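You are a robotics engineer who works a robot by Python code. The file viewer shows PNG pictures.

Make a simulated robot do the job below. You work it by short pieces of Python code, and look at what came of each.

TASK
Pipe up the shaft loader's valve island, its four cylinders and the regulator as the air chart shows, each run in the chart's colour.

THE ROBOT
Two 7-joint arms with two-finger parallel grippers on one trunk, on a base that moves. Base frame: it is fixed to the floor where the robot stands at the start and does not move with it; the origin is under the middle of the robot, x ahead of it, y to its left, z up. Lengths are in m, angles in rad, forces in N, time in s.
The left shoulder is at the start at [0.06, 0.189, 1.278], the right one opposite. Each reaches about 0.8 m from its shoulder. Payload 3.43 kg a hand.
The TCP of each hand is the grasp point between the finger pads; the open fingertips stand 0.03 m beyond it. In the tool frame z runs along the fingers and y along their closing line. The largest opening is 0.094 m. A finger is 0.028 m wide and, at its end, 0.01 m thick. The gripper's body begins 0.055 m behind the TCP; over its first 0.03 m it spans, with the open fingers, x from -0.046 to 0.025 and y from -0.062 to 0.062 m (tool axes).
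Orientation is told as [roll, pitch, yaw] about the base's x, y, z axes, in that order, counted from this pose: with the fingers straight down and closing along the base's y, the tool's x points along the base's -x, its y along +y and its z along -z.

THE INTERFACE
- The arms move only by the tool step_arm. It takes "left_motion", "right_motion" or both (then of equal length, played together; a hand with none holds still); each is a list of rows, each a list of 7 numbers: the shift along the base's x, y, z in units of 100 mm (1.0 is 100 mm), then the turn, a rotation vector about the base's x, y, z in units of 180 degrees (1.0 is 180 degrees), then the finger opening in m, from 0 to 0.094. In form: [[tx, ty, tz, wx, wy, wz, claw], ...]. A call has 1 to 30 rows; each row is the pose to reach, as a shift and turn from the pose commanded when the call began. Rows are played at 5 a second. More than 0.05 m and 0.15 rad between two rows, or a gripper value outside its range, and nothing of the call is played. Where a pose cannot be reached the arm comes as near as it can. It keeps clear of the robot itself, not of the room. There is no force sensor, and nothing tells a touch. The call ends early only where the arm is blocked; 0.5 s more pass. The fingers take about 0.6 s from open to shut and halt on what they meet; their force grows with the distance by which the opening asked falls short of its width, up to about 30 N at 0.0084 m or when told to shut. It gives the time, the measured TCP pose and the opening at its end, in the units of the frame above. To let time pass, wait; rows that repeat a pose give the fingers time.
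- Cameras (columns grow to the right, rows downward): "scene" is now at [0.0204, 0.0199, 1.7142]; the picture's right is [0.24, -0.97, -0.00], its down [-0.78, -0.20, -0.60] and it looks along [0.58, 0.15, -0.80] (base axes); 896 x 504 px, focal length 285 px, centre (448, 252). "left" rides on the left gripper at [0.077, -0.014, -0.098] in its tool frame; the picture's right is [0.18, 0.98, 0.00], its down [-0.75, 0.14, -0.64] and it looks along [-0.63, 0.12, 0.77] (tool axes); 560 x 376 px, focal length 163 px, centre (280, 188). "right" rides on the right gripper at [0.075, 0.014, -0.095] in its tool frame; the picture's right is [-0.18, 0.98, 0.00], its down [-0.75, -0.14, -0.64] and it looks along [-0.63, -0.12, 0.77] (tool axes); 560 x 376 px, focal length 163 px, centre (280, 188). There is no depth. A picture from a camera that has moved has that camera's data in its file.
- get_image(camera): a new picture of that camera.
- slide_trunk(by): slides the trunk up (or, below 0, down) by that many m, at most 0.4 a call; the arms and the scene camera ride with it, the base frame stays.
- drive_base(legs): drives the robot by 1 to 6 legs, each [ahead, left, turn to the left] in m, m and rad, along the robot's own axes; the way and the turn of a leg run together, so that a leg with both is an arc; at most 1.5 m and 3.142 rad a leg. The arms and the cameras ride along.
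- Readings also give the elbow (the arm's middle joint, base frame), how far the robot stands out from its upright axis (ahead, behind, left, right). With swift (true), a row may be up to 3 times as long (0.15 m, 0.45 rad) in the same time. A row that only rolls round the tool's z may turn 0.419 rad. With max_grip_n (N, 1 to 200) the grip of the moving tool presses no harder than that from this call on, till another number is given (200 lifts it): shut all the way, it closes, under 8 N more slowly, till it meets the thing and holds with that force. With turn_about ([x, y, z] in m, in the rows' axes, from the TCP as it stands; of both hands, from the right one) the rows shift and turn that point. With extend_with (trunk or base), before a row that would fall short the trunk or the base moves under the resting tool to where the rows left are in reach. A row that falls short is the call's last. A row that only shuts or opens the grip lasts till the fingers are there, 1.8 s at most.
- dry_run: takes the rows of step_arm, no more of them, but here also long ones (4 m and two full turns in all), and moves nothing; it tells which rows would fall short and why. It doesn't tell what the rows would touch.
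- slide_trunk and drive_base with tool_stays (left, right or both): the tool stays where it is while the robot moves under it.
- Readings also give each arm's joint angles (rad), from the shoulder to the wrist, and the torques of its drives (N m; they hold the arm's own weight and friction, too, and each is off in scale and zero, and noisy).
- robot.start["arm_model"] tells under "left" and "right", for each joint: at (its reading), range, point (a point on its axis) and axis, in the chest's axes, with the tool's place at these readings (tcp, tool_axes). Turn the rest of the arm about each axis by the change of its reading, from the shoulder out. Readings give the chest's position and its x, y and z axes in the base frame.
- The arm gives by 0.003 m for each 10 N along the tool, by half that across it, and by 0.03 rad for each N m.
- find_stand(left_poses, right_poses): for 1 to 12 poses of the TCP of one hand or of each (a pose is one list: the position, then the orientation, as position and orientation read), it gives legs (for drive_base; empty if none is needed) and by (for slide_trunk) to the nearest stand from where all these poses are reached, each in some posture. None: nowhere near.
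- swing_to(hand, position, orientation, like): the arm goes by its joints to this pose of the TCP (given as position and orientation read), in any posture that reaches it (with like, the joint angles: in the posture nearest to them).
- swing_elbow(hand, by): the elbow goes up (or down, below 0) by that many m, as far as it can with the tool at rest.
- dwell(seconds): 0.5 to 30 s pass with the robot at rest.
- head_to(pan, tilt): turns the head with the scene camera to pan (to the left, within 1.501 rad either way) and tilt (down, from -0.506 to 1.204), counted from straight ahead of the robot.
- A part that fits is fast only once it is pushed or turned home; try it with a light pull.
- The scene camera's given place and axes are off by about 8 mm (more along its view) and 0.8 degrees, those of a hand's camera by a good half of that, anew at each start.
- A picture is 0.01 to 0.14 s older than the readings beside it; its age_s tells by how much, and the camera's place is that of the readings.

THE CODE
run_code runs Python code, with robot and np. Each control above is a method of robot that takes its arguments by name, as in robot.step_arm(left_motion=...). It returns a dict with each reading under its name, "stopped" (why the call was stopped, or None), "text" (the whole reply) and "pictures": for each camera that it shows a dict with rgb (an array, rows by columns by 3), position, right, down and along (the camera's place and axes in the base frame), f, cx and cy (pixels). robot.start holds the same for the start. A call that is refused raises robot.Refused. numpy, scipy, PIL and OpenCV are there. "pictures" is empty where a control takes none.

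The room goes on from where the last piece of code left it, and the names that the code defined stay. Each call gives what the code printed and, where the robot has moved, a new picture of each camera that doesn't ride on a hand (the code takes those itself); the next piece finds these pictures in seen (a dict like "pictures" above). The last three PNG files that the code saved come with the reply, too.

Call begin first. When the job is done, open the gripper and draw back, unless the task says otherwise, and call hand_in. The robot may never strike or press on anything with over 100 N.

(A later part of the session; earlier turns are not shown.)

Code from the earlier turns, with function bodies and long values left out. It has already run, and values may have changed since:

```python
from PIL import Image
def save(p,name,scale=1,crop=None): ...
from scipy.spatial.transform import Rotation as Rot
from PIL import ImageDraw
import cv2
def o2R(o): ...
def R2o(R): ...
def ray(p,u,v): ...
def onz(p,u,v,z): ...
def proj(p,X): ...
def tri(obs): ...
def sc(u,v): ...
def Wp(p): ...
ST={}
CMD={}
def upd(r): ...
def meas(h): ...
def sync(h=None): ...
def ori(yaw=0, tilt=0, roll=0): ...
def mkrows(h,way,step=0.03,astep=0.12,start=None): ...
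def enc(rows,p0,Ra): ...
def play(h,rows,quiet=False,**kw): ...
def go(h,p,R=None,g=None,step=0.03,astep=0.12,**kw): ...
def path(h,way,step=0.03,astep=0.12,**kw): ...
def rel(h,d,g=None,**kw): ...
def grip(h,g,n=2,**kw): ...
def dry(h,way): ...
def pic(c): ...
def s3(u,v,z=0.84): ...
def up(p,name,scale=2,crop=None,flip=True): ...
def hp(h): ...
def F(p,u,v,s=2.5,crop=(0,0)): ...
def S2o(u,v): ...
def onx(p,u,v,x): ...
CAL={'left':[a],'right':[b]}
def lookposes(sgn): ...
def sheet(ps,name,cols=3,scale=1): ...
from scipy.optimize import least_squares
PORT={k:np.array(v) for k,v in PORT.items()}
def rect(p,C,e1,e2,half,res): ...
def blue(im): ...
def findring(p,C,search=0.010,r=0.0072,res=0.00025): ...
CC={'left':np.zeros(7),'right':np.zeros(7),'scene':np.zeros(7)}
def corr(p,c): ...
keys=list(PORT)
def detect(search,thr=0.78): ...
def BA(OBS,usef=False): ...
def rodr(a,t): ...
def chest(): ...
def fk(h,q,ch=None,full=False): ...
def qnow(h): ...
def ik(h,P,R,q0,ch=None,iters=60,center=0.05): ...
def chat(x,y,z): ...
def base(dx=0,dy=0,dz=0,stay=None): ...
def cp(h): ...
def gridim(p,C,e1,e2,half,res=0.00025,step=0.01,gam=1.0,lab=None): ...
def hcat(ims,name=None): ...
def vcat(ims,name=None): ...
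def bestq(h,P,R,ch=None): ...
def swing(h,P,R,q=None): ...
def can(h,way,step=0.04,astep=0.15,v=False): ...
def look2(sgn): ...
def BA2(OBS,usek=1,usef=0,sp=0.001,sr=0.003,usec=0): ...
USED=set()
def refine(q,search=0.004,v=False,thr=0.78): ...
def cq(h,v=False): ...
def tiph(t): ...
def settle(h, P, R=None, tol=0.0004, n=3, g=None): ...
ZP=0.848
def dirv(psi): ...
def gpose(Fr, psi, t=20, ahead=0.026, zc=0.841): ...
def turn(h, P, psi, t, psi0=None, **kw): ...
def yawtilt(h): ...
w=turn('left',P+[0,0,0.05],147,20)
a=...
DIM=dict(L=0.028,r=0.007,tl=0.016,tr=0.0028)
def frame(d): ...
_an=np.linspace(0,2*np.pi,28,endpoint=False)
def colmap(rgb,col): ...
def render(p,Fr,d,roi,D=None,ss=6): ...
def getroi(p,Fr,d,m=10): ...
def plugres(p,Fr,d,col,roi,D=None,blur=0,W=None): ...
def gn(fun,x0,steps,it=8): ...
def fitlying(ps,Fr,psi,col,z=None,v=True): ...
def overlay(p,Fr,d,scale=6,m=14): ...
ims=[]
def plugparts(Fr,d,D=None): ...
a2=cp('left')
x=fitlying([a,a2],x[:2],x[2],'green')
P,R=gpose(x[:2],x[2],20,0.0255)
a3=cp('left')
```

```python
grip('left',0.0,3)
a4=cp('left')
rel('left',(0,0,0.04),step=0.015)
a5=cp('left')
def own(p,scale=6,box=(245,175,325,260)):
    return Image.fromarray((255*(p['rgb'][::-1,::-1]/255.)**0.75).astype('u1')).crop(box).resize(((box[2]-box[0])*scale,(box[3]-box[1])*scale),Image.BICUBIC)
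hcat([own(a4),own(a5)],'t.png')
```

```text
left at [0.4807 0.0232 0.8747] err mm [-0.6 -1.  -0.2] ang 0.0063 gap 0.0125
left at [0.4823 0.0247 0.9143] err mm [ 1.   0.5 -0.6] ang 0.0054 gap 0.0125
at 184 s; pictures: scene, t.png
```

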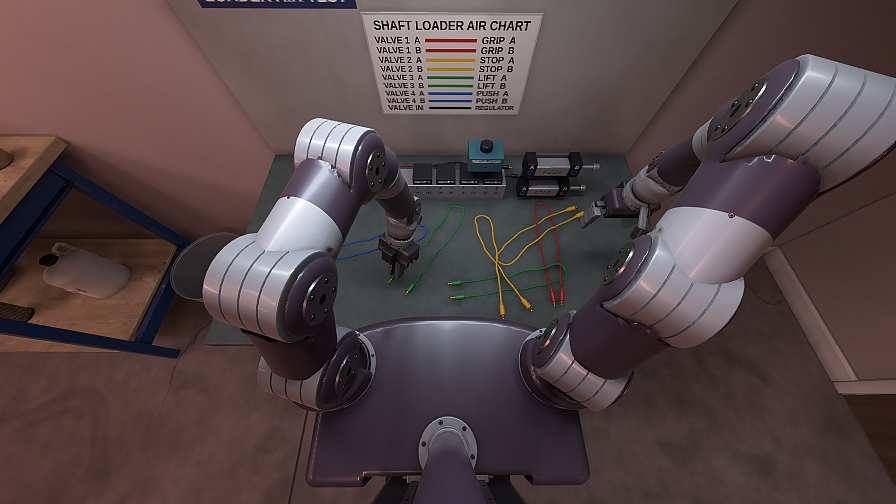

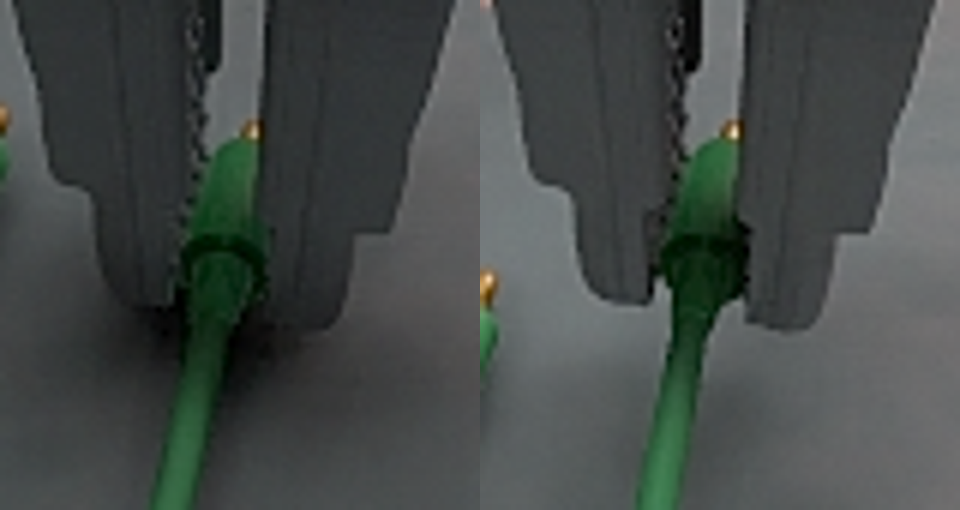

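```python
PSI0=np.degrees(-0.0068); AX=dirv(PSI0)
HOLD={}
def sethold(h,t,ahead=0.0245):
    R=ori(0,t); HOLD[h]=(R.T@np.array([ahead,0,ZP-(0.8407+tiph(t))]),R.T@np.array([1.,0,0]),t)
def inpose(h,k,gap):
    # hand pose that puts the brass tip 'gap' before the port face
    f,d,t=HOLD[h]; R=ori(PSI0,t); dd=R@d; ax=np.cross(dd,AX); R=Rot.from_rotvec(ax/max(np.linalg.norm(ax),1e-9)*np.arcsin(np.linalg.norm(ax))).as_matrix()@R
    return PORT[k]-AX*(gap+DIM['tl'])-R@f,R
sethold('left',20)
P,R=inpose('left','LA',0.012); print(P)
path('left',turn('left',(0.52,0.06,0.97),110,12)+[])
path('left',turn('left',(0.64,0.11,0.95),0,12))
path('left',[(P+[-0.02,0,0.0],R),(P,R)],step=0.02); print(qnow('left'))
for c in [((0.70,-0.02,0.94),ori(80,30)),((0.69,-0.02,0.93),ori(70,30))]: print(bestq('right',*c))
```

```text
[0.7147 0.1118 0.9056]
left at [0.521  0.0573 0.9714] err mm [ 1.  -2.7  1.4] ang 0.0042 gap 0.0125
left at [0.6379 0.1096 0.9493] err mm [-2.1 -0.4 -0.7] ang 0.0054 gap 0.0125
left at [0.7179 0.1116 0.9069] err mm [ 3.2 -0.2  1.3] ang 0.0051 gap 0.0125
[ 0.08   0.81   0.398  1.459  0.267  0.131 -0.346]
(array([-0.3669,  0.8503,  0.5924,  0.9129,  0.7824,  0.6506, -1.6292]), np.float64(4.2154119567585374e-16), np.float64(0.3093622719407576))
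(array([-0.3968,  0.7386,  0.7701,  0.9038,  0.8471,  0.5093, -1.5289]), np.float64(4.890551669344144e-16), np.float64(0.4505867483276441))
at 191 s; pictures: scene
```

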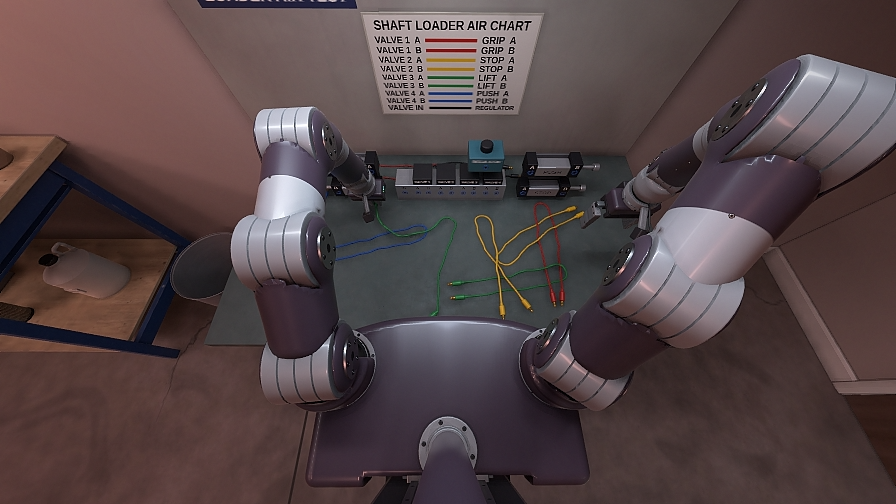

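```python
w=turn('right',(0.62,-0.2,1.0),40,15)+[((0.68,-0.03,0.94),ori(68,32))]
if can('right',w,v=True): path('right',w)
def plugW(h,q=None):
    # plug pose in W from the hand's (ring-refined) camera
    q=q or cq(h); raw=q['raw']
    while 'raw' in raw: raw=raw['raw']
    P,R=tcpfrom(q); f,d,t=HOLD[h]; return P+R@f,R@d
MOUNT={}
for h in CAL:
    ts=[];Rs=[]
    for p in CAL[h]:
        q=corr(p,CC[h]); P,R=p['tcp']; M=np.stack([q['right'],q['down'],q['along']],1)
        ts.append(R.T@(q['position']-P)); Rs.append(R.T@M)
    MOUNT[h]=(np.mean(ts,0),Rot.from_matrix(Rs).mean().as_matrix()); print(h,MOUNT[h][0],np.std(ts,0),(Rot.from_matrix(Rs)*Rot.from_matrix(MOUNT[h][1]).inv()).as_rotvec().std(0))
def tcpfrom(q):
    t,Rm=MOUNT[q['h']]; M=np.stack([q['right'],q['down'],q['along']],1); R=M@Rm.T; return q['position']-R@t,R
a=cq('left',True); b=cq('right',True)
Fr,d=plugW('left',a); print(Fr,d,Fr+d*DIM['tl']-PORT['LA'])
up(b,'r.png',2); hcat([overlay(b,Fr,d,10,20),overlay(a,Fr,d,8,20)],'t.png')
```

```text
right at [ 0.6801 -0.0301  0.9408] err mm [ 0.1 -0.1  0.8] ang 0.0029 gap 0.0941
left [ 0.0764 -0.0105 -0.1013] [0.001  0.0009 0.0009] [0.0013 0.0015 0.0012]
right [ 0.0828  0.0116 -0.1073] [0.0009 0.0008 0.0009] [0.0012 0.0014 0.0015]
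rings ['IN', '1A', '1B', '2A', '2B', 'LB'] dpos mm [ 0.5 -0.4 -0.4] drot [ 0.1  0.4 -0.8] res 0.03
rings ['IN', '1A', '1B', '2A', '2B'] dpos mm [ 0.  -0.2 -1.5] drot [ 1.3 -0.2  0. ] res 0.13
[0.7424 0.1126 0.8813] [ 1.     -0.0037  0.0002] [-0.0088  0.0011  0.0014]
at 196 s; pictures: scene, r.png, t.png
```

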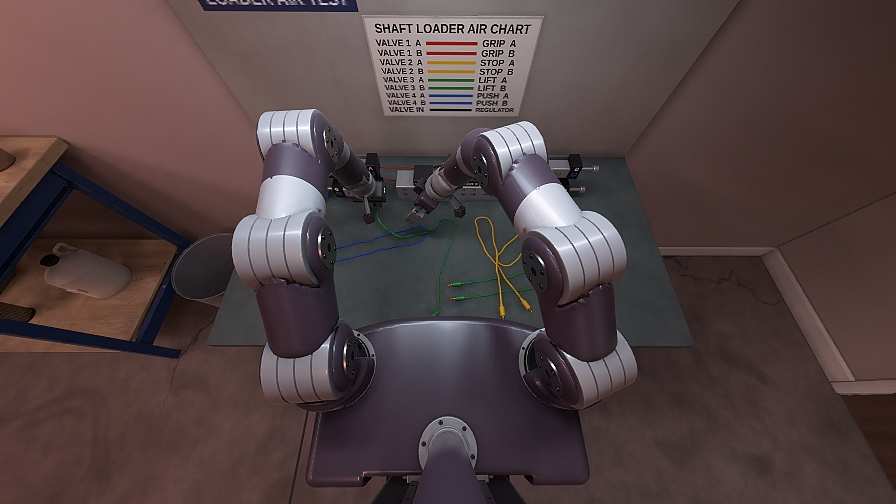

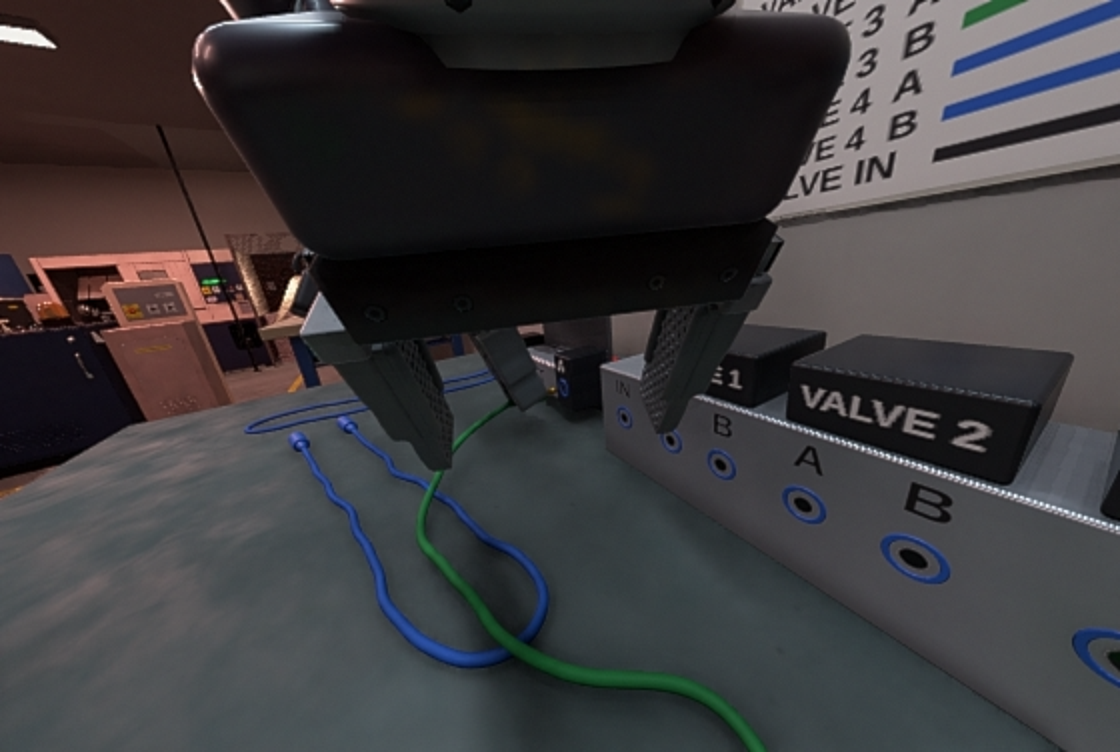

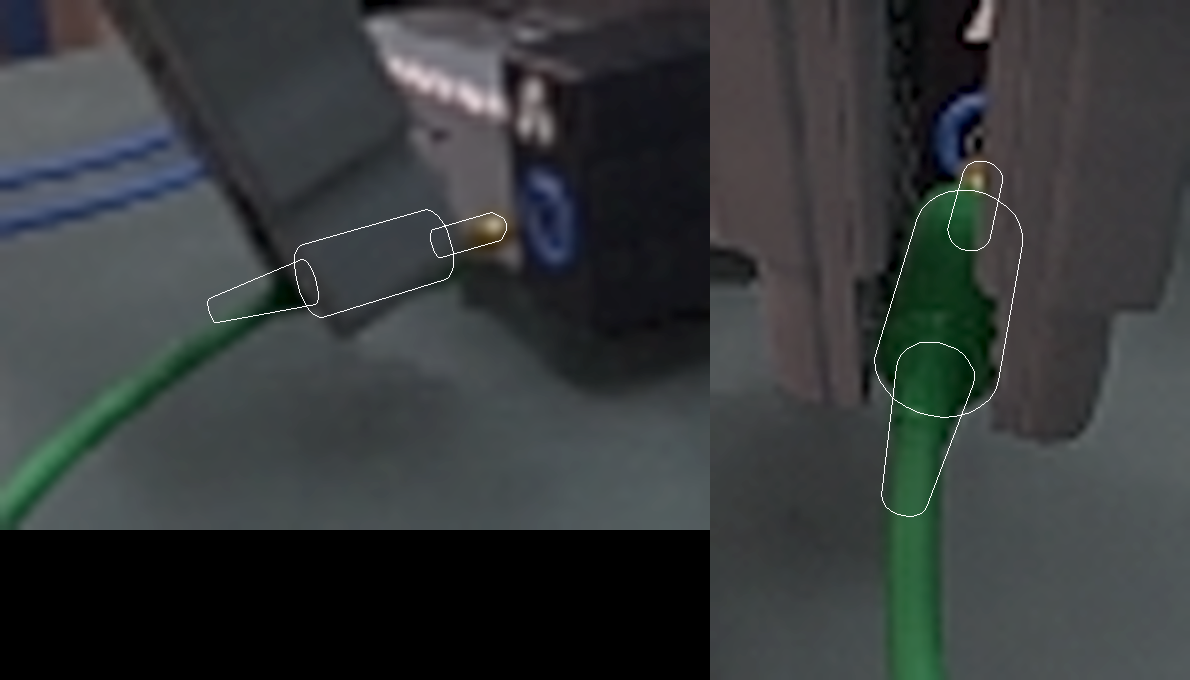

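```python
def shifthold(h,dw):
    f,d,t=HOLD[h]; HOLD[h]=(f+meas(h)[1].T@np.array(dw),d,t)
shifthold('left',(0.001,0.0004,-0.0004))
def tiperr(h,k,q=None):
    q=q or cq(h); Fr,d=plugW(h,q); e=Fr+d*DIM['tl']-PORT[k]
    return np.array([e@AX,e@np.cross([0,0,1],AX),e[2]]),d,q
def servo(h,k,gap,tol=0.0004,n=8,v=True,gain=0.8):
    for i in range(n+1):
        e,d,q=tiperr(h,k); ee=e-[-gap,0,0]; da=np.cross(d,AX)
        if v: print('  tip',np.round(e*1000,2),'ang',np.round(da*1000),'rings',q['nring'])
        if (np.linalg.norm(ee[1:])<tol and abs(ee[0])<0.0012 and np.linalg.norm(da)<0.02) or i==n: return e,q
        if q['nring']<2: print('few rings'); return e,q
        Rn=CMD[h][1]; dp=-gain*ee
        if np.linalg.norm(da)>0.012:
            dR=Rot.from_rotvec(da).as_matrix(); lever=Rn@(HOLD[h][0]+HOLD[h][1]*DIM['tl']); dp=dp+lever-dR@lever; Rn=dR@Rn
        go(h,CMD[h][0]+dp,Rn,quiet=True,step=0.01)
e,a=servo('left','LA',0.003)
b=cq('right',True); Fr,d=plugW('left',a)
def plain(p,X,half=22,scale=10,gam=0.7):
    u,v=np.round(proj(p,X)).astype(int); u0=max(u-half,0); v0=max(v-half,0)
    im=cv2.resize(p['rgb'][v0:v+half,u0:u+half],None,fx=scale,fy=scale,interpolation=cv2.INTER_CUBIC)
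    return Image.fromarray(np.ascontiguousarray((255*(im/255.)**gam).astype('u1')[::-1,::-1]))
hcat([overlay(b,Fr,d,10,10),plain(b,PORT['LA']),plain(a,PORT['LA'])],'t.png')
```

```text
tip [-7.83  1.46  0.99] ang [ 0.  0. -3.] rings 6
  tip [-4.4  -0.43  0.84] ang [ 0.  1. -3.] rings 6
  tip [-4.21  0.18 -0.92] ang [ 0.  1. -3.] rings 6
  tip [-4.09 -0.33 -1.14] ang [ 0.  1. -3.] rings 6
  tip [-3.05  0.05 -0.24] ang [-0. -1. -3.] rings 6
rings ['IN', '1A', '1B', '2A', '2B'] dpos mm [ 0.5 -0.1 -1. ] drot [-0.2 -1.   0.7] res 0.15
at 199 s; pictures: scene, t.png
```

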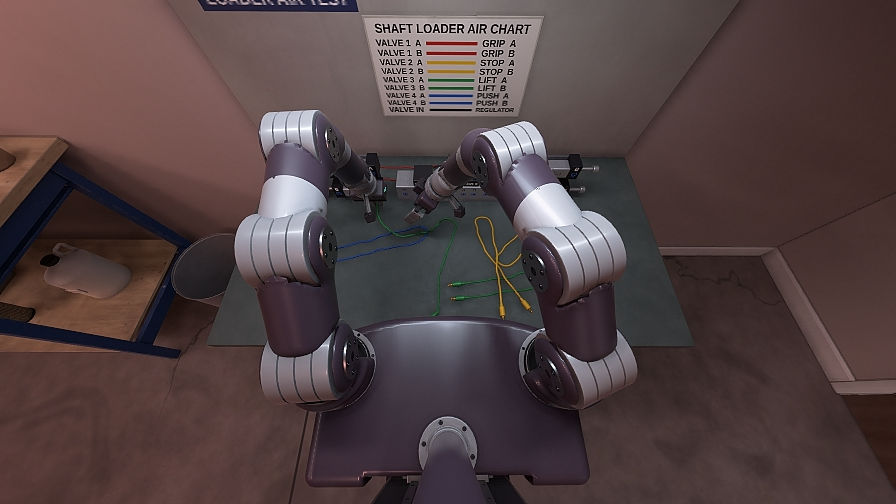

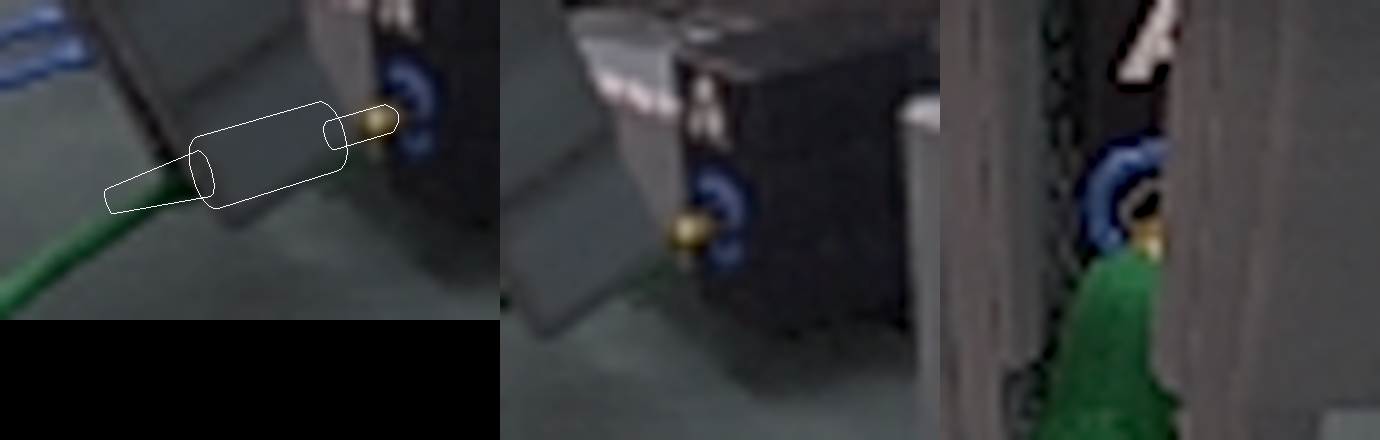

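```python
def tau(h): return np.array(ST[h+'_joint torques'])
def force(h,t0):
    p,R,pts,axs=fk(h,qnow(h),None,True); f,d,t=HOLD.get(h,(np.array([0,0,0.03]),0,0)); X=p+R@f
    J=np.cross(axs,X-pts); w=np.array([1/0.2,1/0.3,1/0.2,1/0.12,1/0.05,1/0.05,1/0.05])
    return np.linalg.lstsq(J*w[:,None],(tau(h)-t0)*w,rcond=None)[0]   # force the hand exerts
def pushlog(h,k,steps,t0,fmax=18):
    for s in steps:
        rel(h,AX*s,quiet=True,step=0.004)
        e,d,q=tiperr(h,k); Fv=force(h,t0)
        print('  cmd',round(s*1000,1),'tip',np.round(e*1000,2),'ang',np.round(np.cross(d,AX)*1000),'F',np.round(Fv,1),'gap',ST[h+'_finger_gap'])
        if np.linalg.norm(Fv)>fmax: break
    return e,q
t0=tau('left')
e,a=pushlog('left','LA',[0.003,0.002,0.002,0.002],t0,10)
b=cq('right'); hcat([plain(b,PORT['LA']),plain(a,PORT['LA']),own(a)],'t.png')
```

```text
cmd 3.0 tip [-0.44 -0.3  -0.89] ang [ 0.  1. -3.] F [-0.2 -0.1  0.5] gap 0.0125
  cmd 2.0 tip [-0.17 -0.44 -0.74] ang [-0. -1. -3.] F [ 4.1 -1.7 -1.4] gap 0.0125
  cmd 2.0 tip [ 0.37 -0.43 -0.5 ] ang [-0. -4. -4.] F [ 6.4 -1.2 -1.7] gap 0.0125
  cmd 2.0 tip [ 0.44 -0.43 -0.55] ang [-0. -5. -4.] F [ 9.1 -2.1 -2.9] gap 0.0125
at 200 s; pictures: scene, t.png
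```

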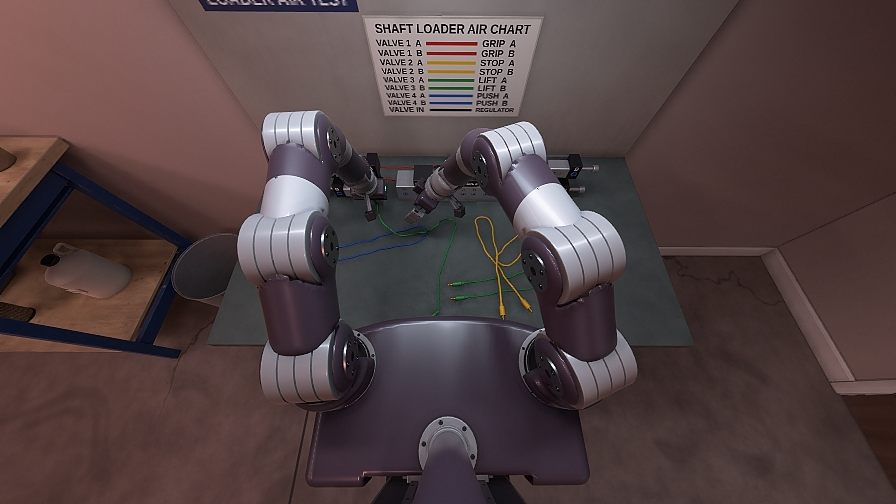

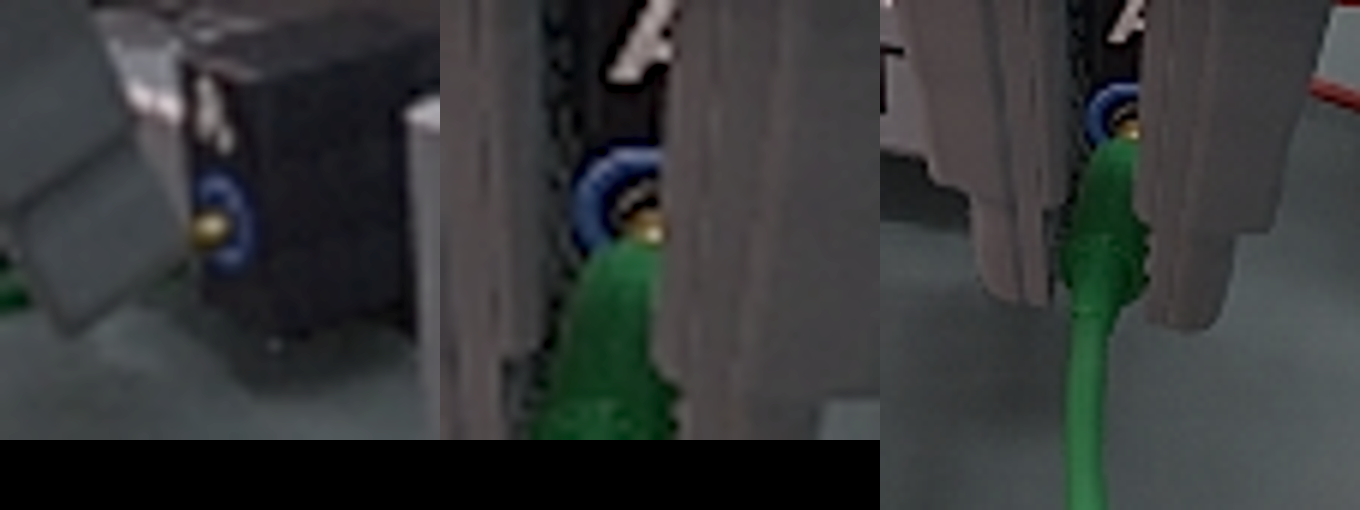

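```python
rel('left',-AX*0.012,step=0.006)
print(np.round(tiperr('left','LA')[0]*1000,2))
rel('left',(-0.07,0,0.0))
w=[((0.69,0.015,0.925),ori(95,30))]
if can('right',w,v=True): path('right',w)
a=cq('left',True); b=cq('right',True); Fr,d=plugW('left',a)
hcat([overlay(b,Fr,d,12,8),gridim(b,Fr+d*0.014,AX,(0,0,-1),0.025,0.0001,step=0.005,gam=0.7),gridim(a,Fr+d*0.014,(0,-1,0),(0,0,-1),0.025,0.0001,step=0.005,gam=0.7)],'t.png')
```

```text
left at [0.7169 0.11   0.9062] err mm [-1.6 -1.   0.4] ang 0.0066 gap 0.0125
[-8.07 -1.22 -0.63]
left at [0.6469 0.1112 0.9061] err mm [-1.6  0.2  0.3] ang 0.006 gap 0.0125
right at [0.69   0.0148 0.9252] err mm [-0.  -0.2  0.2] ang 0.005 gap 0.0941
rings ['IN', '1A', '1B', '3B'] dpos mm [-0.1 -0.7 -0.7] drot [ 0.6 -0.1  0. ] res 0.07
rings ['IN', '1A', '1B'] dpos mm [ 1.4  0.7 -0.4] drot [-0.1 -1.   0. ] res 0.06
at 204 s; pictures: scene, t.png
```

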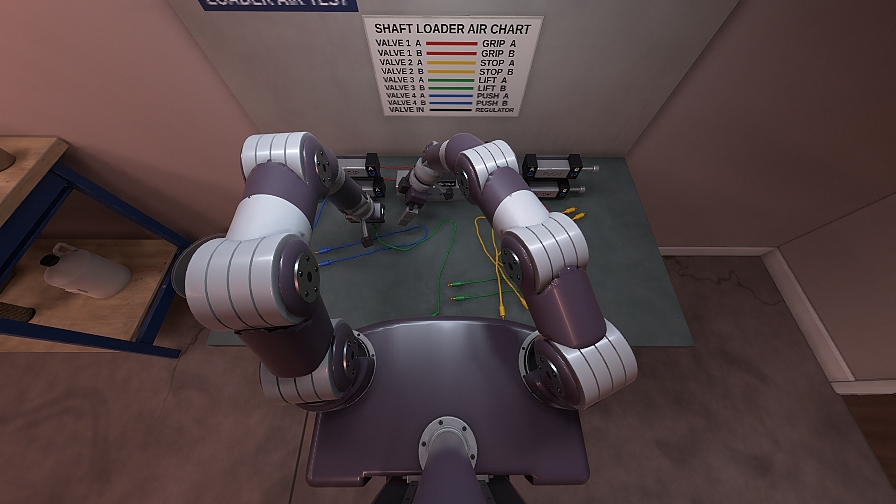

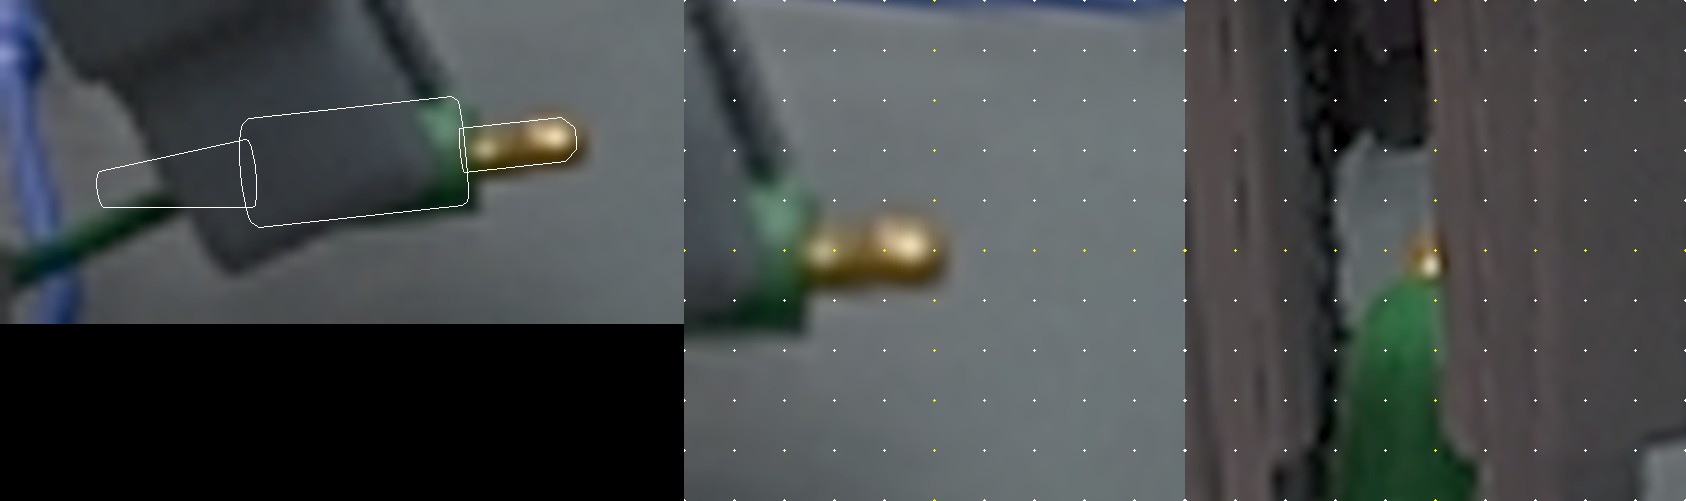

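```python
shifthold('left',(0.0008,0.0002,-0.0001))
w=[((0.69,-0.01,0.935),ori(78,32))]
path('right',w)
P,R=inpose('left','LA',0.008); go('left',P,R,step=0.02)
e,a=servo('left','LA',0.002,tol=0.0003)
t0=tau('left')
def pushc(h,k,steps,t0,fmax=18,gain=0.7):
    e=np.zeros(3)
    for s in steps:
        rel(h,AX*s-gain*np.array([0,e[1],e[2]]),quiet=True,step=0.004)
        e,d,q=tiperr(h,k); Fv=force(h,t0)
        print('  cmd',round(s*1000,1),'tip',np.round(e*1000,2),'ang',np.round(np.cross(d,AX)*1000),'F',np.round(Fv,1),'gap',ST[h+'_finger_gap'])
        if np.linalg.norm(Fv)>fmax: break
    return e,q
e,a=pushc('left','LA',[0.0015,0.001,0.001,0.001,0.001,0.002,0.002],t0,10)
b=cq('right'); hcat([plain(b,PORT['LA']),plain(a,PORT['LA']),own(a)],'t.png')
```

```text
right at [ 0.6914 -0.0107  0.9359] err mm [ 1.4 -0.7  0.9] ang 0.0065 gap 0.0941
left at [0.7173 0.1099 0.9058] err mm [ 0.4 -1.2 -0.3] ang 0.006 gap 0.0125
  tip [-7.17 -0.6  -0.67] ang [-0. -0. -4.] rings 6
  tip [-2.83 -0.78  0.33] ang [-0. -1. -4.] rings 6
  tip [-1.83  0.31  0.26] ang [ 0.  1. -3.] rings 6
  tip [-1.93  0.46  0.44] ang [ 0.  1. -3.] rings 6
  tip [-2.81 -0.08 -0.72] ang [-0. -0. -3.] rings 6
  tip [-2.67 -0.08 -0.85] ang [-0. -0. -3.] rings 6
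  tip [-2.59 -0.45 -0.08] ang [ 0.  0. -4.] rings 6
  tip [-1.45 -0.04  0.89] ang [-0. -1. -2.] rings 6
  tip [-2.31  0.44  0.53] ang [-0. -1. -3.] rings 6
  cmd 1.5 tip [0.01 0.31 0.55] ang [-0. -1. -2.] F [ 0.5 -0.6 -1.2] gap 0.0125
  cmd 1.0 tip [ 0.84  0.73 -0.93] ang [ 0.  1. -3.] F [ 1.1 -0.3 -1. ] gap 0.0125
  cmd 1.0 tip [1.68 0.53 0.07] ang [-0. -1. -4.] F [ 1.2 -0.9 -0.5] gap 0.0125
  cmd 1.0 tip [ 1.93  0.44 -0.01] ang [-0. -0. -4.] F [ 0.9 -0.7 -0.2] gap 0.0125
  cmd 1.0 tip [ 2.47  0.4  -0.02] ang [-0. -0. -4.] F [ 1.4 -1.1 -0.8] gap 0.0125
  cmd 2.0 tip [ 3.67  0.41 -0.04] ang [-0. -5. -4.] F [ 3.5 -1.1  0.2] gap 0.0125
  cmd 2.0 tip [ 6.11  0.44 -0.01] ang [-0. -1. -5.] F [ 3.2 -1.3 -1.4] gap 0.0125
at 213 s; pictures: scene, t.png
```

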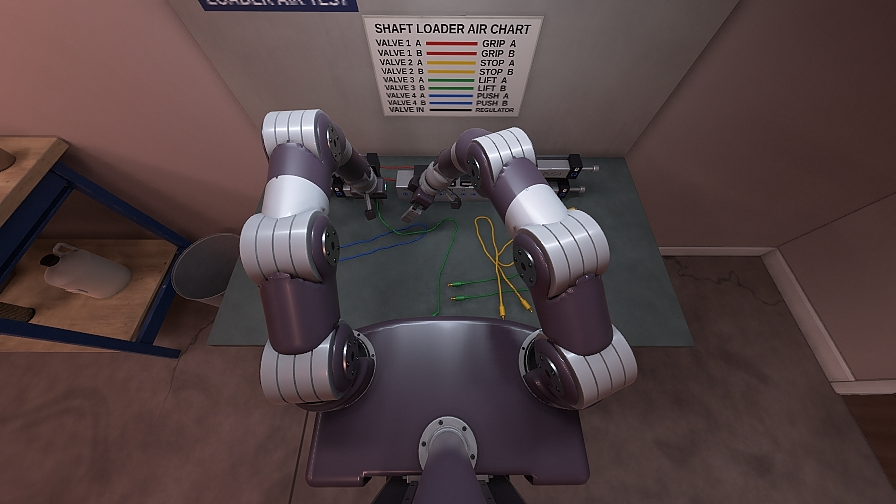

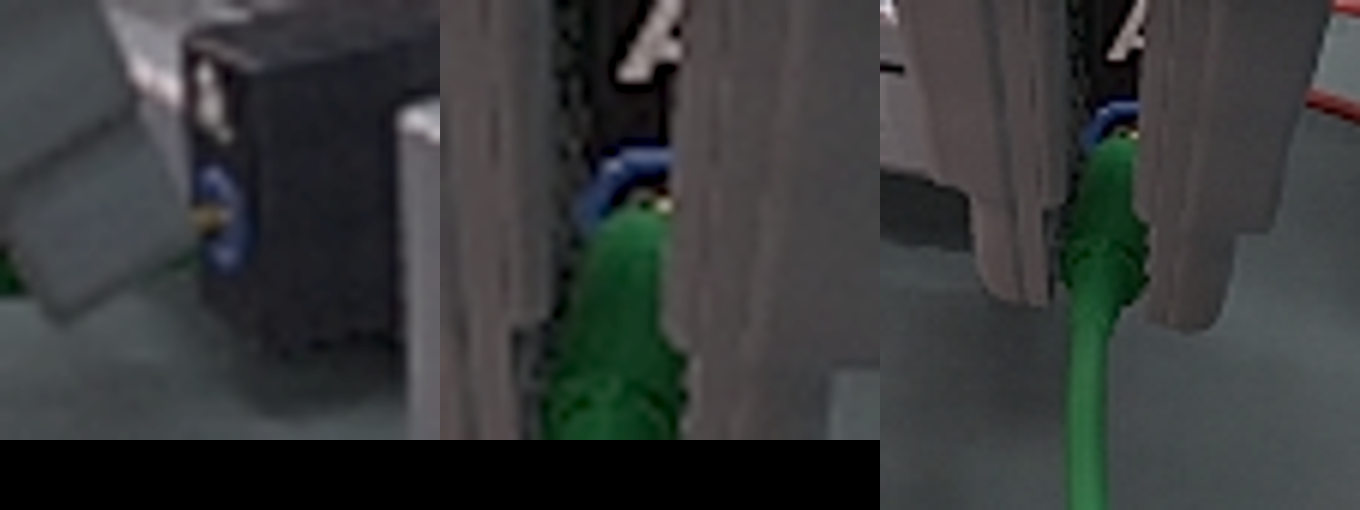

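```python
rel('left',(0,0.0006,0),quiet=True)
e,a=pushc('left','LA',[0.002]*9,t0,16,gain=0)
b=cq('right'); hcat([plain(b,PORT['LA']),plain(a,PORT['LA']),own(a)],'t.png')
```

```text
cmd 2.0 tip [7.11 0.45 0.01] ang [-0. -7. -3.] F [ 4.  -1.5  1.2] gap 0.0125
  cmd 2.0 tip [7.78 0.39 0.02] ang [-0. -5. -7.] F [ 6.4 -2.8 -1.1] gap 0.0125
  cmd 2.0 tip [8.26 0.5  0.03] ang [-0. -8. -4.] F [ 8.1 -1.7 -1.7] gap 0.0125
  cmd 2.0 tip [ 9.28  0.49 -0.22] ang [ -0. -15.  -1.] F [10.7  0.2 -1.7] gap 0.0125
  cmd 2.0 tip [11.79  0.53 -0.41] ang [ -0. -13.  -0.] F [11.1  0.5 -2.3] gap 0.0125
  cmd 2.0 tip [13.02  0.45 -0.42] ang [ -0. -14.  -1.] F [11.7 -0.1 -2.6] gap 0.0125
  cmd 2.0 tip [14.3   0.49 -0.4 ] ang [ -0. -14.  -2.] F [12.4 -1.4 -2.3] gap 0.0125
  cmd 2.0 tip [14.43  0.49 -0.48] ang [ -0. -18.  -3.] F [15.  -0.5 -0.9] gap 0.0125
  cmd 2.0 tip [14.77  0.5  -0.53] ang [ -0. -23.  -4.] F [19.1 -3.9 -3.3] gap 0.0125
at 217 s; pictures: scene, t.png
```

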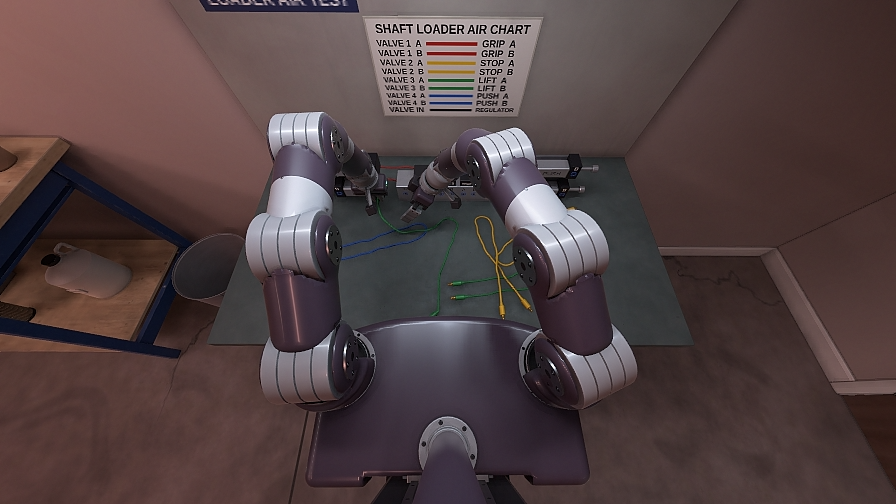

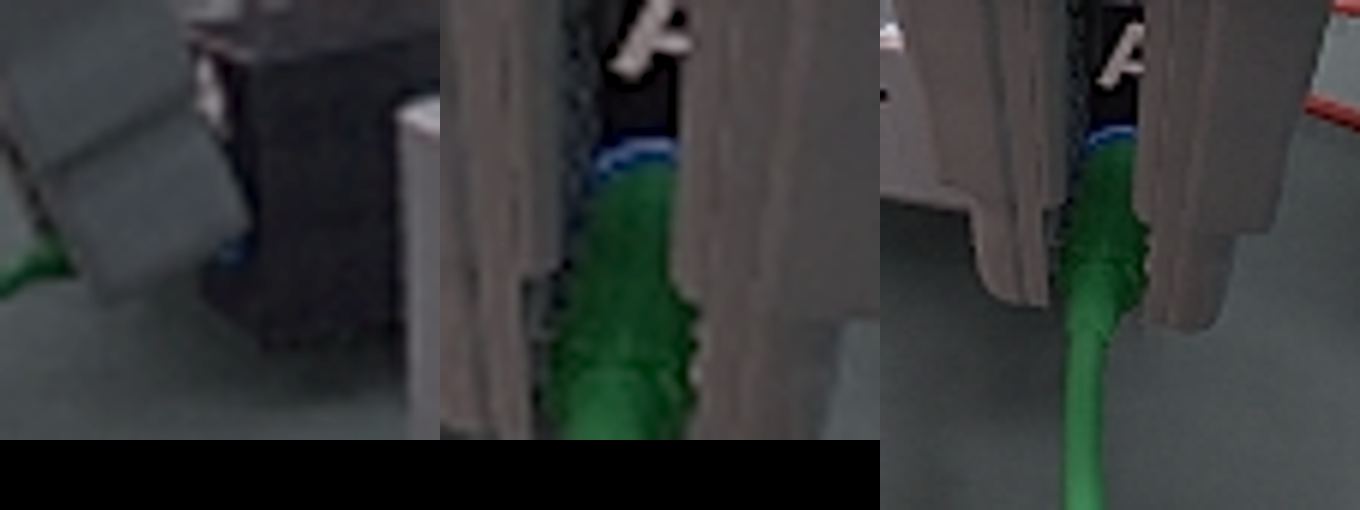

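```python
e,a=pushc('left','LA',[-0.006,-0.004,-0.002,-0.001,0.002],t0,25,gain=0)
grip('left',0.024,3)
rel('left',(-0.01,0,0.03),step=0.01)
USED.add('LA')
rel('left',(-0.02,0,0.01),step=0.02)
a=cq('left',True); b=cq('right',True)
hcat([overlay(b,PORT['LA'],AX,10,10),plain(b,PORT['LA']-[0.01,0,0]),overlay(a,PORT['LA'],AX,8,15)],'t.png')
```

```text
cmd -6.0 tip [15.1   0.47 -0.34] ang [ -0. -12.  -2.] F [ 8.8 -1.4 -1.2] gap 0.0125
  cmd -4.0 tip [15.16  0.46 -0.09] ang [-0. -1. -3.] F [ 1.5 -0.8 -2.9] gap 0.0125
  cmd -2.0 tip [15.14  0.44 -0.02] ang [ 0.  5. -2.] F [-2.8 -1.3 -1.7] gap 0.0125
  cmd -1.0 tip [15.06  0.46  0.02] ang [ 0.  7. -2.] F [-6.1 -0.9  1.4] gap 0.0125
  cmd 2.0 tip [14.97  0.48  0.06] ang [ 0.  5. -2.] F [-2.5 -1.1  0.2] gap 0.0125
left at [0.7375 0.1099 0.9058] err mm [-1.7 -0.7 -0.9] ang 0.0046 gap 0.0247
left at [0.7281 0.1112 0.9367] err mm [-1.1  0.6  0. ] ang 0.0046 gap 0.0247
left at [0.7075 0.1109 0.946 ] err mm [-1.7  0.2 -0.7] ang 0.0034 gap 0.0247
rings ['IN', '1A', '1B', '2A', '2B', '3A'] dpos mm [ 0.2 -1.4 -0.6] drot [ 0.2  0.7 -0.4] res 0.05
rings ['1A', '1B', '2A', '2B'] dpos mm [ 1.1 -0.9  0.4] drot [ 1.  -1.2 -0.6] res 0.13
at 223 s; pictures: scene, t.png
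```

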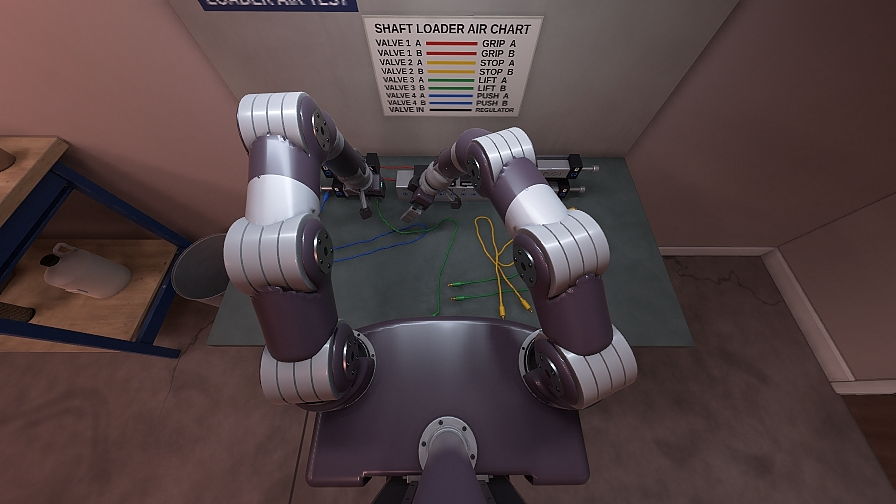

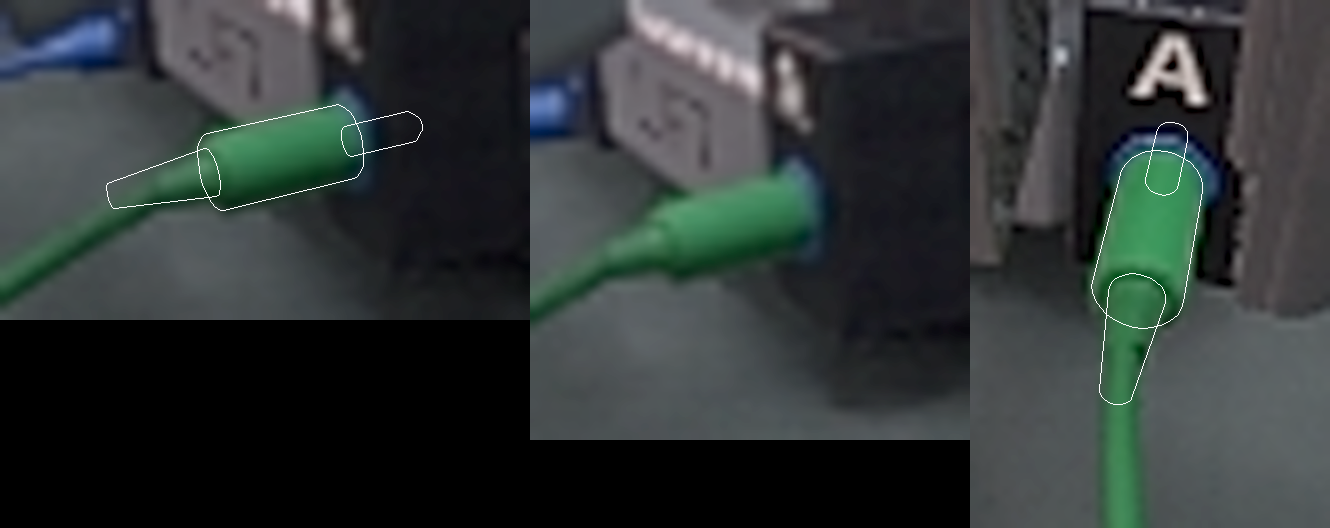

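```python
REFA=a5
go('right',(0.6,-0.3,1.02),ori(20,15)); go('left',(0.6,0.25,1.02),ori(0,15))
_u=set(USED); USED.clear()
RQ=[refine(corr(p,CC[h])) for h in CAL for p in CAL[h]]; RQ=[q for q in RQ if q['nring']>=4]; USED.update(_u); print(len(RQ))
def occl(q,X):
    # is X hidden by the own gripper?
    P,R=tcpfrom(q); c=R.T@(q['position']-P); x=R.T@(X-P); s=np.linspace(0,1,200)[:,None]; L=c+(x-c)*s; g=q['gap']/2
    body=(L[:,0]>-0.03)&(L[:,0]<0.028)&(abs(L[:,1])<0.064)&(L[:,2]<-0.052)
    fin=(abs(L[:,0])<0.015)&(abs(L[:,1])>g-0.0005)&(abs(L[:,1])<g+0.018)&(L[:,2]<0.031)&(L[:,2]>-0.06)
    return (body|fin).any()
LM0={}
for k in keys:
    if k=='REG': LM0['tREG1']=(PORT[k]+[0,0.02,0.021],0.014,0.008); LM0['tREG2']=(PORT[k]+[0,-0.02,0.021],0.014,0.008)
    else: LM0['t'+k]=(PORT[k]+[0.0005,0,0.019],0.009,0.009)
for n,k1,k2 in (('LIFT','LA','LB'),('GRIP','GA','GB'),('STOP','SA','SB'),('PUSH','PA','PB')): LM0[n]=((PORT[k1]+PORT[k2])/2+[0.005,0,0],0.028,0.011)
for i in '1234': LM0['V'+i]=((PORT[i+'A']+PORT[i+'B'])/2+[0.008,0,0.044],0.025,0.008)
def rect2(p,C,hy,hz,res=0.0003):
    ny=int(round(hy/res)); nz=int(round(hz/res)); sy=np.arange(-ny,ny+1)*res; sz=np.arange(-nz,nz+1)*res
    X=C+sy[None,:,None]*np.array([-0.0068,-1,0])+sz[:,None,None]*np.array([0,0,-1.])
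    uv=proj(p,X.reshape(-1,3)).reshape(len(sz),len(sy),2)-0.5
    return cv2.remap(p['rgb'],uv[...,0].astype('f4'),uv[...,1].astype('f4'),cv2.INTER_CUBIC)
def vis(q,C,hy,hz):
    d=C-q['position']; n=np.linalg.norm(d)
    if d@q['along']<0.04 or n>0.45 or d[0]/n<0.45: return 0
    for sy,sz in ((1,1),(1,-1),(-1,1),(-1,-1),(0,0)):
        X=C+[0,sy*hy,sz*hz]; uv=proj(q,X)
        if not(3<uv[0]<557 and 3<uv[1]<373) or occl(q,X): return 0
    return (d[0]/n)**2/n
tiles=[];REF={}
for n,(C,hy,hz) in LM0.items():
    sc_=[vis(q,C,hy+0.003,hz+0.003) for q in RQ]; i=int(np.argmax(sc_)); REF[n]=i
    im=Image.fromarray(rect2(RQ[i],C,hy+0.003,hz+0.003)); ImageDraw.Draw(im).text((0,0),n+' %d'%sum(s>0 for s in sc_),fill=(255,255,0)); tiles.append(im.resize((im.width*3//2,im.height*3//2)))
vcat([hcat(tiles[:10]),hcat(tiles[10:19]),hcat(tiles[19:23]),hcat(tiles[23:])],'t.png')
```

```text
right at [ 0.6032 -0.2985  1.0189] err mm [ 3.2  1.5 -1.1] ang 0.004 gap 0.0941
left at [0.6009 0.2496 1.0184] err mm [ 0.9 -0.4 -1.6] ang 0.004 gap 0.0247
35
at 227 s; pictures: scene, t.png
```

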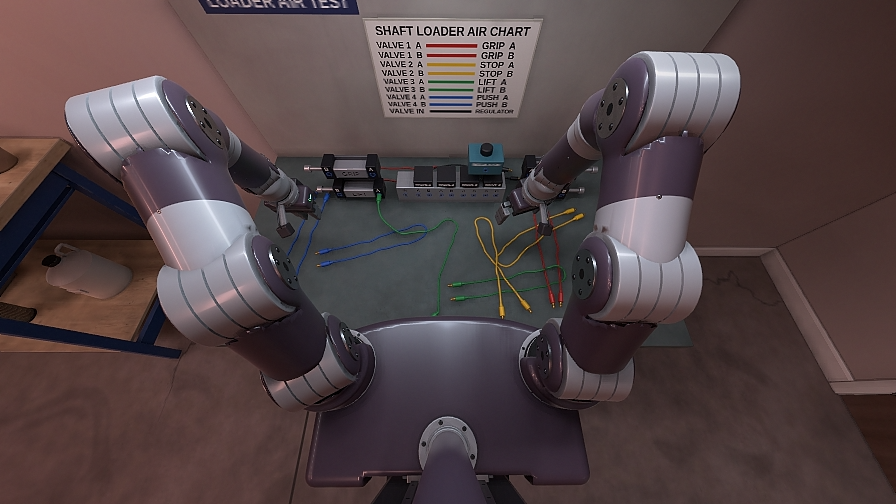

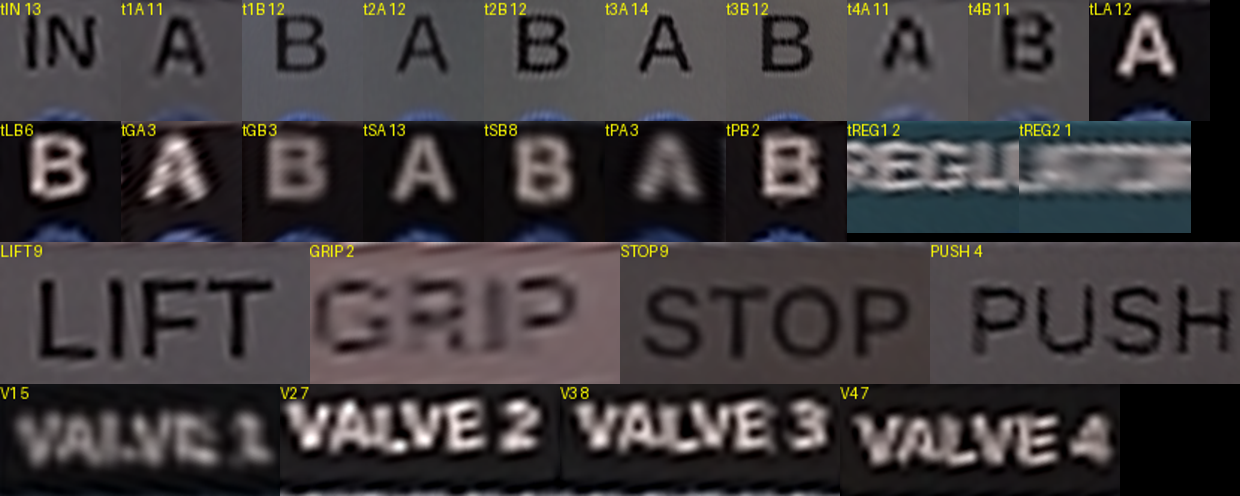

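```python
def gray(im): return cv2.GaussianBlur(im.astype('f4').mean(-1),(0,0),1.5)
def findlm(q,C,T,hy,hz,search=0.004,res=0.0003):
    B=gray(rect2(q,C,(T.shape[1]//2+int(search/res))*res,(T.shape[0]//2+int(search/res))*res))
    M=cv2.matchTemplate(B,T,cv2.TM_CCOEFF_NORMED); i,j=np.unravel_index(M.argmax(),M.shape); m=M.shape[0]//2
    if not(0<i<2*m and 0<j<2*m): return None
    di=0.5*(M[i-1,j]-M[i+1,j])/(M[i-1,j]-2*M[i,j]+M[i+1,j]); dj=0.5*(M[i,j-1]-M[i,j+1])/(M[i,j-1]-2*M[i,j]+M[i,j+1])
    X=C+(j+dj-m)*res*np.array([-0.0068,-1,0])+np.array([0,0,-(i+di-m)*res])
    return proj(q,X),M[i,j]
LM={}
for n,(C,hy,hz) in LM0.items():
    if n.startswith('tREG'): continue
    C=np.array(C); qr=RQ[REF[n]]
    if n[0]=='t': C=C+[0,0,0.002]; hy=hz=0.008
    if n[0]=='V': C=C+[0,0,0.002]; hz=0.007
    for it,s in enumerate((0.009,0.005,0.003)):
        T=gray(rect2(qr,C,hy,hz)); ob=[]
        for q in RQ:
            if vis(q,C,hy,hz):
                f=findlm(q,C,T,hy,hz,s)
                if f and f[1]>0.8: ob.append((q,*f[0]))
        if len(ob)<2: break
        X,_=tri(ob); o,d=ray(qr,*proj(qr,C)); C=o+d*((X-o)@d)
    if len(ob)>=3:
        rr=np.array([proj(q,X)-[u,v] for q,u,v in ob]); print(n,X,len(ob),round(rr.std(),3),'dx',round((X[0]-0.7645-0.0068*X[1])*1000,1))
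        if rr.std()<0.2: LM[n]=(X,T,hy,hz)
    else: print(n,'few',len(ob))
def refine(q,search=0.004,v=False,thr=0.78):
    ob=[]
    for k in keys:
        if k in USED: continue
        d=PORT[k]-q['position']
        if np.linalg.norm(d)>0.5 or d[0]/np.linalg.norm(d)<0.35 or any(occl(q,PORT[k]+[0,s,t]) for s,t in((0.008,0),(-0.008,0),(0,0.008))): continue
        f=findring(q,PORT[k],search,r=0.0073)
        if f and f[1]>thr: ob.append((k,PORT[k],f[0],0.08))
    for n,(C,T,hy,hz) in LM.items():
        if vis(q,C,hy,hz):
            f=findlm(q,C,T,hy,hz,search)
            if f and f[1]>0.82: ob.append((n,C,f[0],0.15))
    if not ob:
        q=dict(q); q['nring']=0; q['dpos']=np.zeros(3); return q
    Xs=np.array([o[1] for o in ob]); uv=np.array([o[2] for o in ob]); sg=np.array([o[3] for o in ob])[:,None]
    def res(x): return np.r_[((proj(corr(q,np.r_[x,0]),Xs)-uv)/sg).ravel(),x[:3]/0.0008,x[3:]/0.0012]
    s=least_squares(res,np.zeros(6),x_scale=0.001,loss='soft_l1',f_scale=1.5)
    qq=corr(q,np.r_[s.x,0]); qq['nring']=len(ob); qq['dpos']=qq['position']-q['position']
    if v: print('marks',[o[0] for o in ob],'dpos mm',np.round(qq['dpos']*1000,1),'drot',np.round(s.x[3:]*1000,1),'res',np.round(abs(s.fun[:-6]).max(),1))
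    return qq
_=refine(a['raw'],v=True); _=refine(b['raw'],v=True)
S=pic('scene')
def top(p,x0=0.28,x1=0.98,y0=-0.75,y1=0.53,z=0.845,res=0.001,name='s.png',step=0.1):
    xs=np.arange(x1,x0,-res); ys=np.arange(y1,y0,-res); X=np.stack(np.broadcast_arrays(xs[:,None],ys[None,:],z),-1)
    uv=proj(p,X.reshape(-1,3)).reshape(len(xs),len(ys),2)-0.5
    im=cv2.remap(p['rgb'],uv[...,0].astype('f4'),uv[...,1].astype('f4'),cv2.INTER_CUBIC); I=Image.fromarray((255*(im/255.)**0.75).astype('u1')); d=ImageDraw.Draw(I)
    for x in np.arange(np.ceil(x0/step)*step,x1,step):
        d.text((2,(x1-x)/res-5),'%.2f'%x,fill=(255,255,0))
        for y in np.arange(np.ceil(y0/step)*step,y1,step):
            u,v=(y1-y)/res,(x1-x)/res; d.line([u-2,v,u+2,v],fill=(255,255,255)); d.line([u,v-2,u,v+2],fill=(255,255,255))
    for y in np.arange(np.ceil(y0/step)*step,y1,step): d.text(((y1-y)/res-12,2),'%.2f'%y,fill=(255,255,0))
    if name: I.save(name)
    return I
```

```text
tIN [0.7646 0.0245 0.9013] 12 0.05 dx -0.0
t1A [ 0.7644 -0.019   0.9019] 11 0.078 dx -0.0
t1B [ 0.7642 -0.0529  0.9018] 13 0.064 dx 0.0
t2A [ 0.7639 -0.0917  0.9018] 12 0.037 dx 0.0
t2B [ 0.7637 -0.126   0.9018] 13 0.056 dx 0.0
t3A [ 0.7634 -0.1649  0.9018] 13 0.042 dx -0.0
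t3B [ 0.7631 -0.1987  0.9019] 13 0.042 dx -0.0
t4A [ 0.7628 -0.2379  0.902 ] 11 0.058 dx -0.0
t4B [ 0.7626 -0.2718  0.9017] 13 0.045 dx -0.1
tLA [0.7652 0.1112 0.901 ] 14 0.081 dx -0.0
tLB [0.766  0.2415 0.9009] 7 0.076 dx -0.1
tGA [0.765  0.1102 0.9965] 3 0.089 dx -0.3
tGB [0.7663 0.2409 0.9963] 3 0.093 dx 0.2
tSA [ 0.7619 -0.3588  0.9017] 13 0.062 dx -0.2
tSB [ 0.7607 -0.4886  0.9023] 8 0.098 dx -0.5
tPA [ 0.7618 -0.358   0.9965] 5 0.042 dx -0.2
tPB few 2
LIFT [0.7675 0.1764 0.8813] 7 0.083 dx 1.8
GRIP [0.7685 0.174  0.9756] 3 0.058 dx 2.8
STOP [ 0.7634 -0.4234  0.8824] 9 0.07 dx 1.8
PUSH few 2
V1 [ 0.7663 -0.0349  0.9306] 5 0.058 dx 2.0
V2 [ 0.7658 -0.1099  0.9283] 7 0.061 dx 2.0
V3 [ 0.7652 -0.1813  0.9283] 8 0.066 dx 1.9
V4 [ 0.7648 -0.254   0.9311] 8 0.045 dx 2.0
marks ['IN', '1A', '1B', '2A', '2B', '3A', 'tIN', 't2A', 't2B', 'tLA', 'tLB', 'V2'] dpos mm [-0.  -1.4 -0.5] drot [-0.4  1.3 -0.3] res 0.6
marks ['1A', '1B', '2A', '2B', 't1B', 't2A'] dpos mm [ 1.2 -1.   0.3] drot [ 0.8 -0.8 -0.7] res 1.9
at 227 s; pictures: none, as the robot has not moved
```

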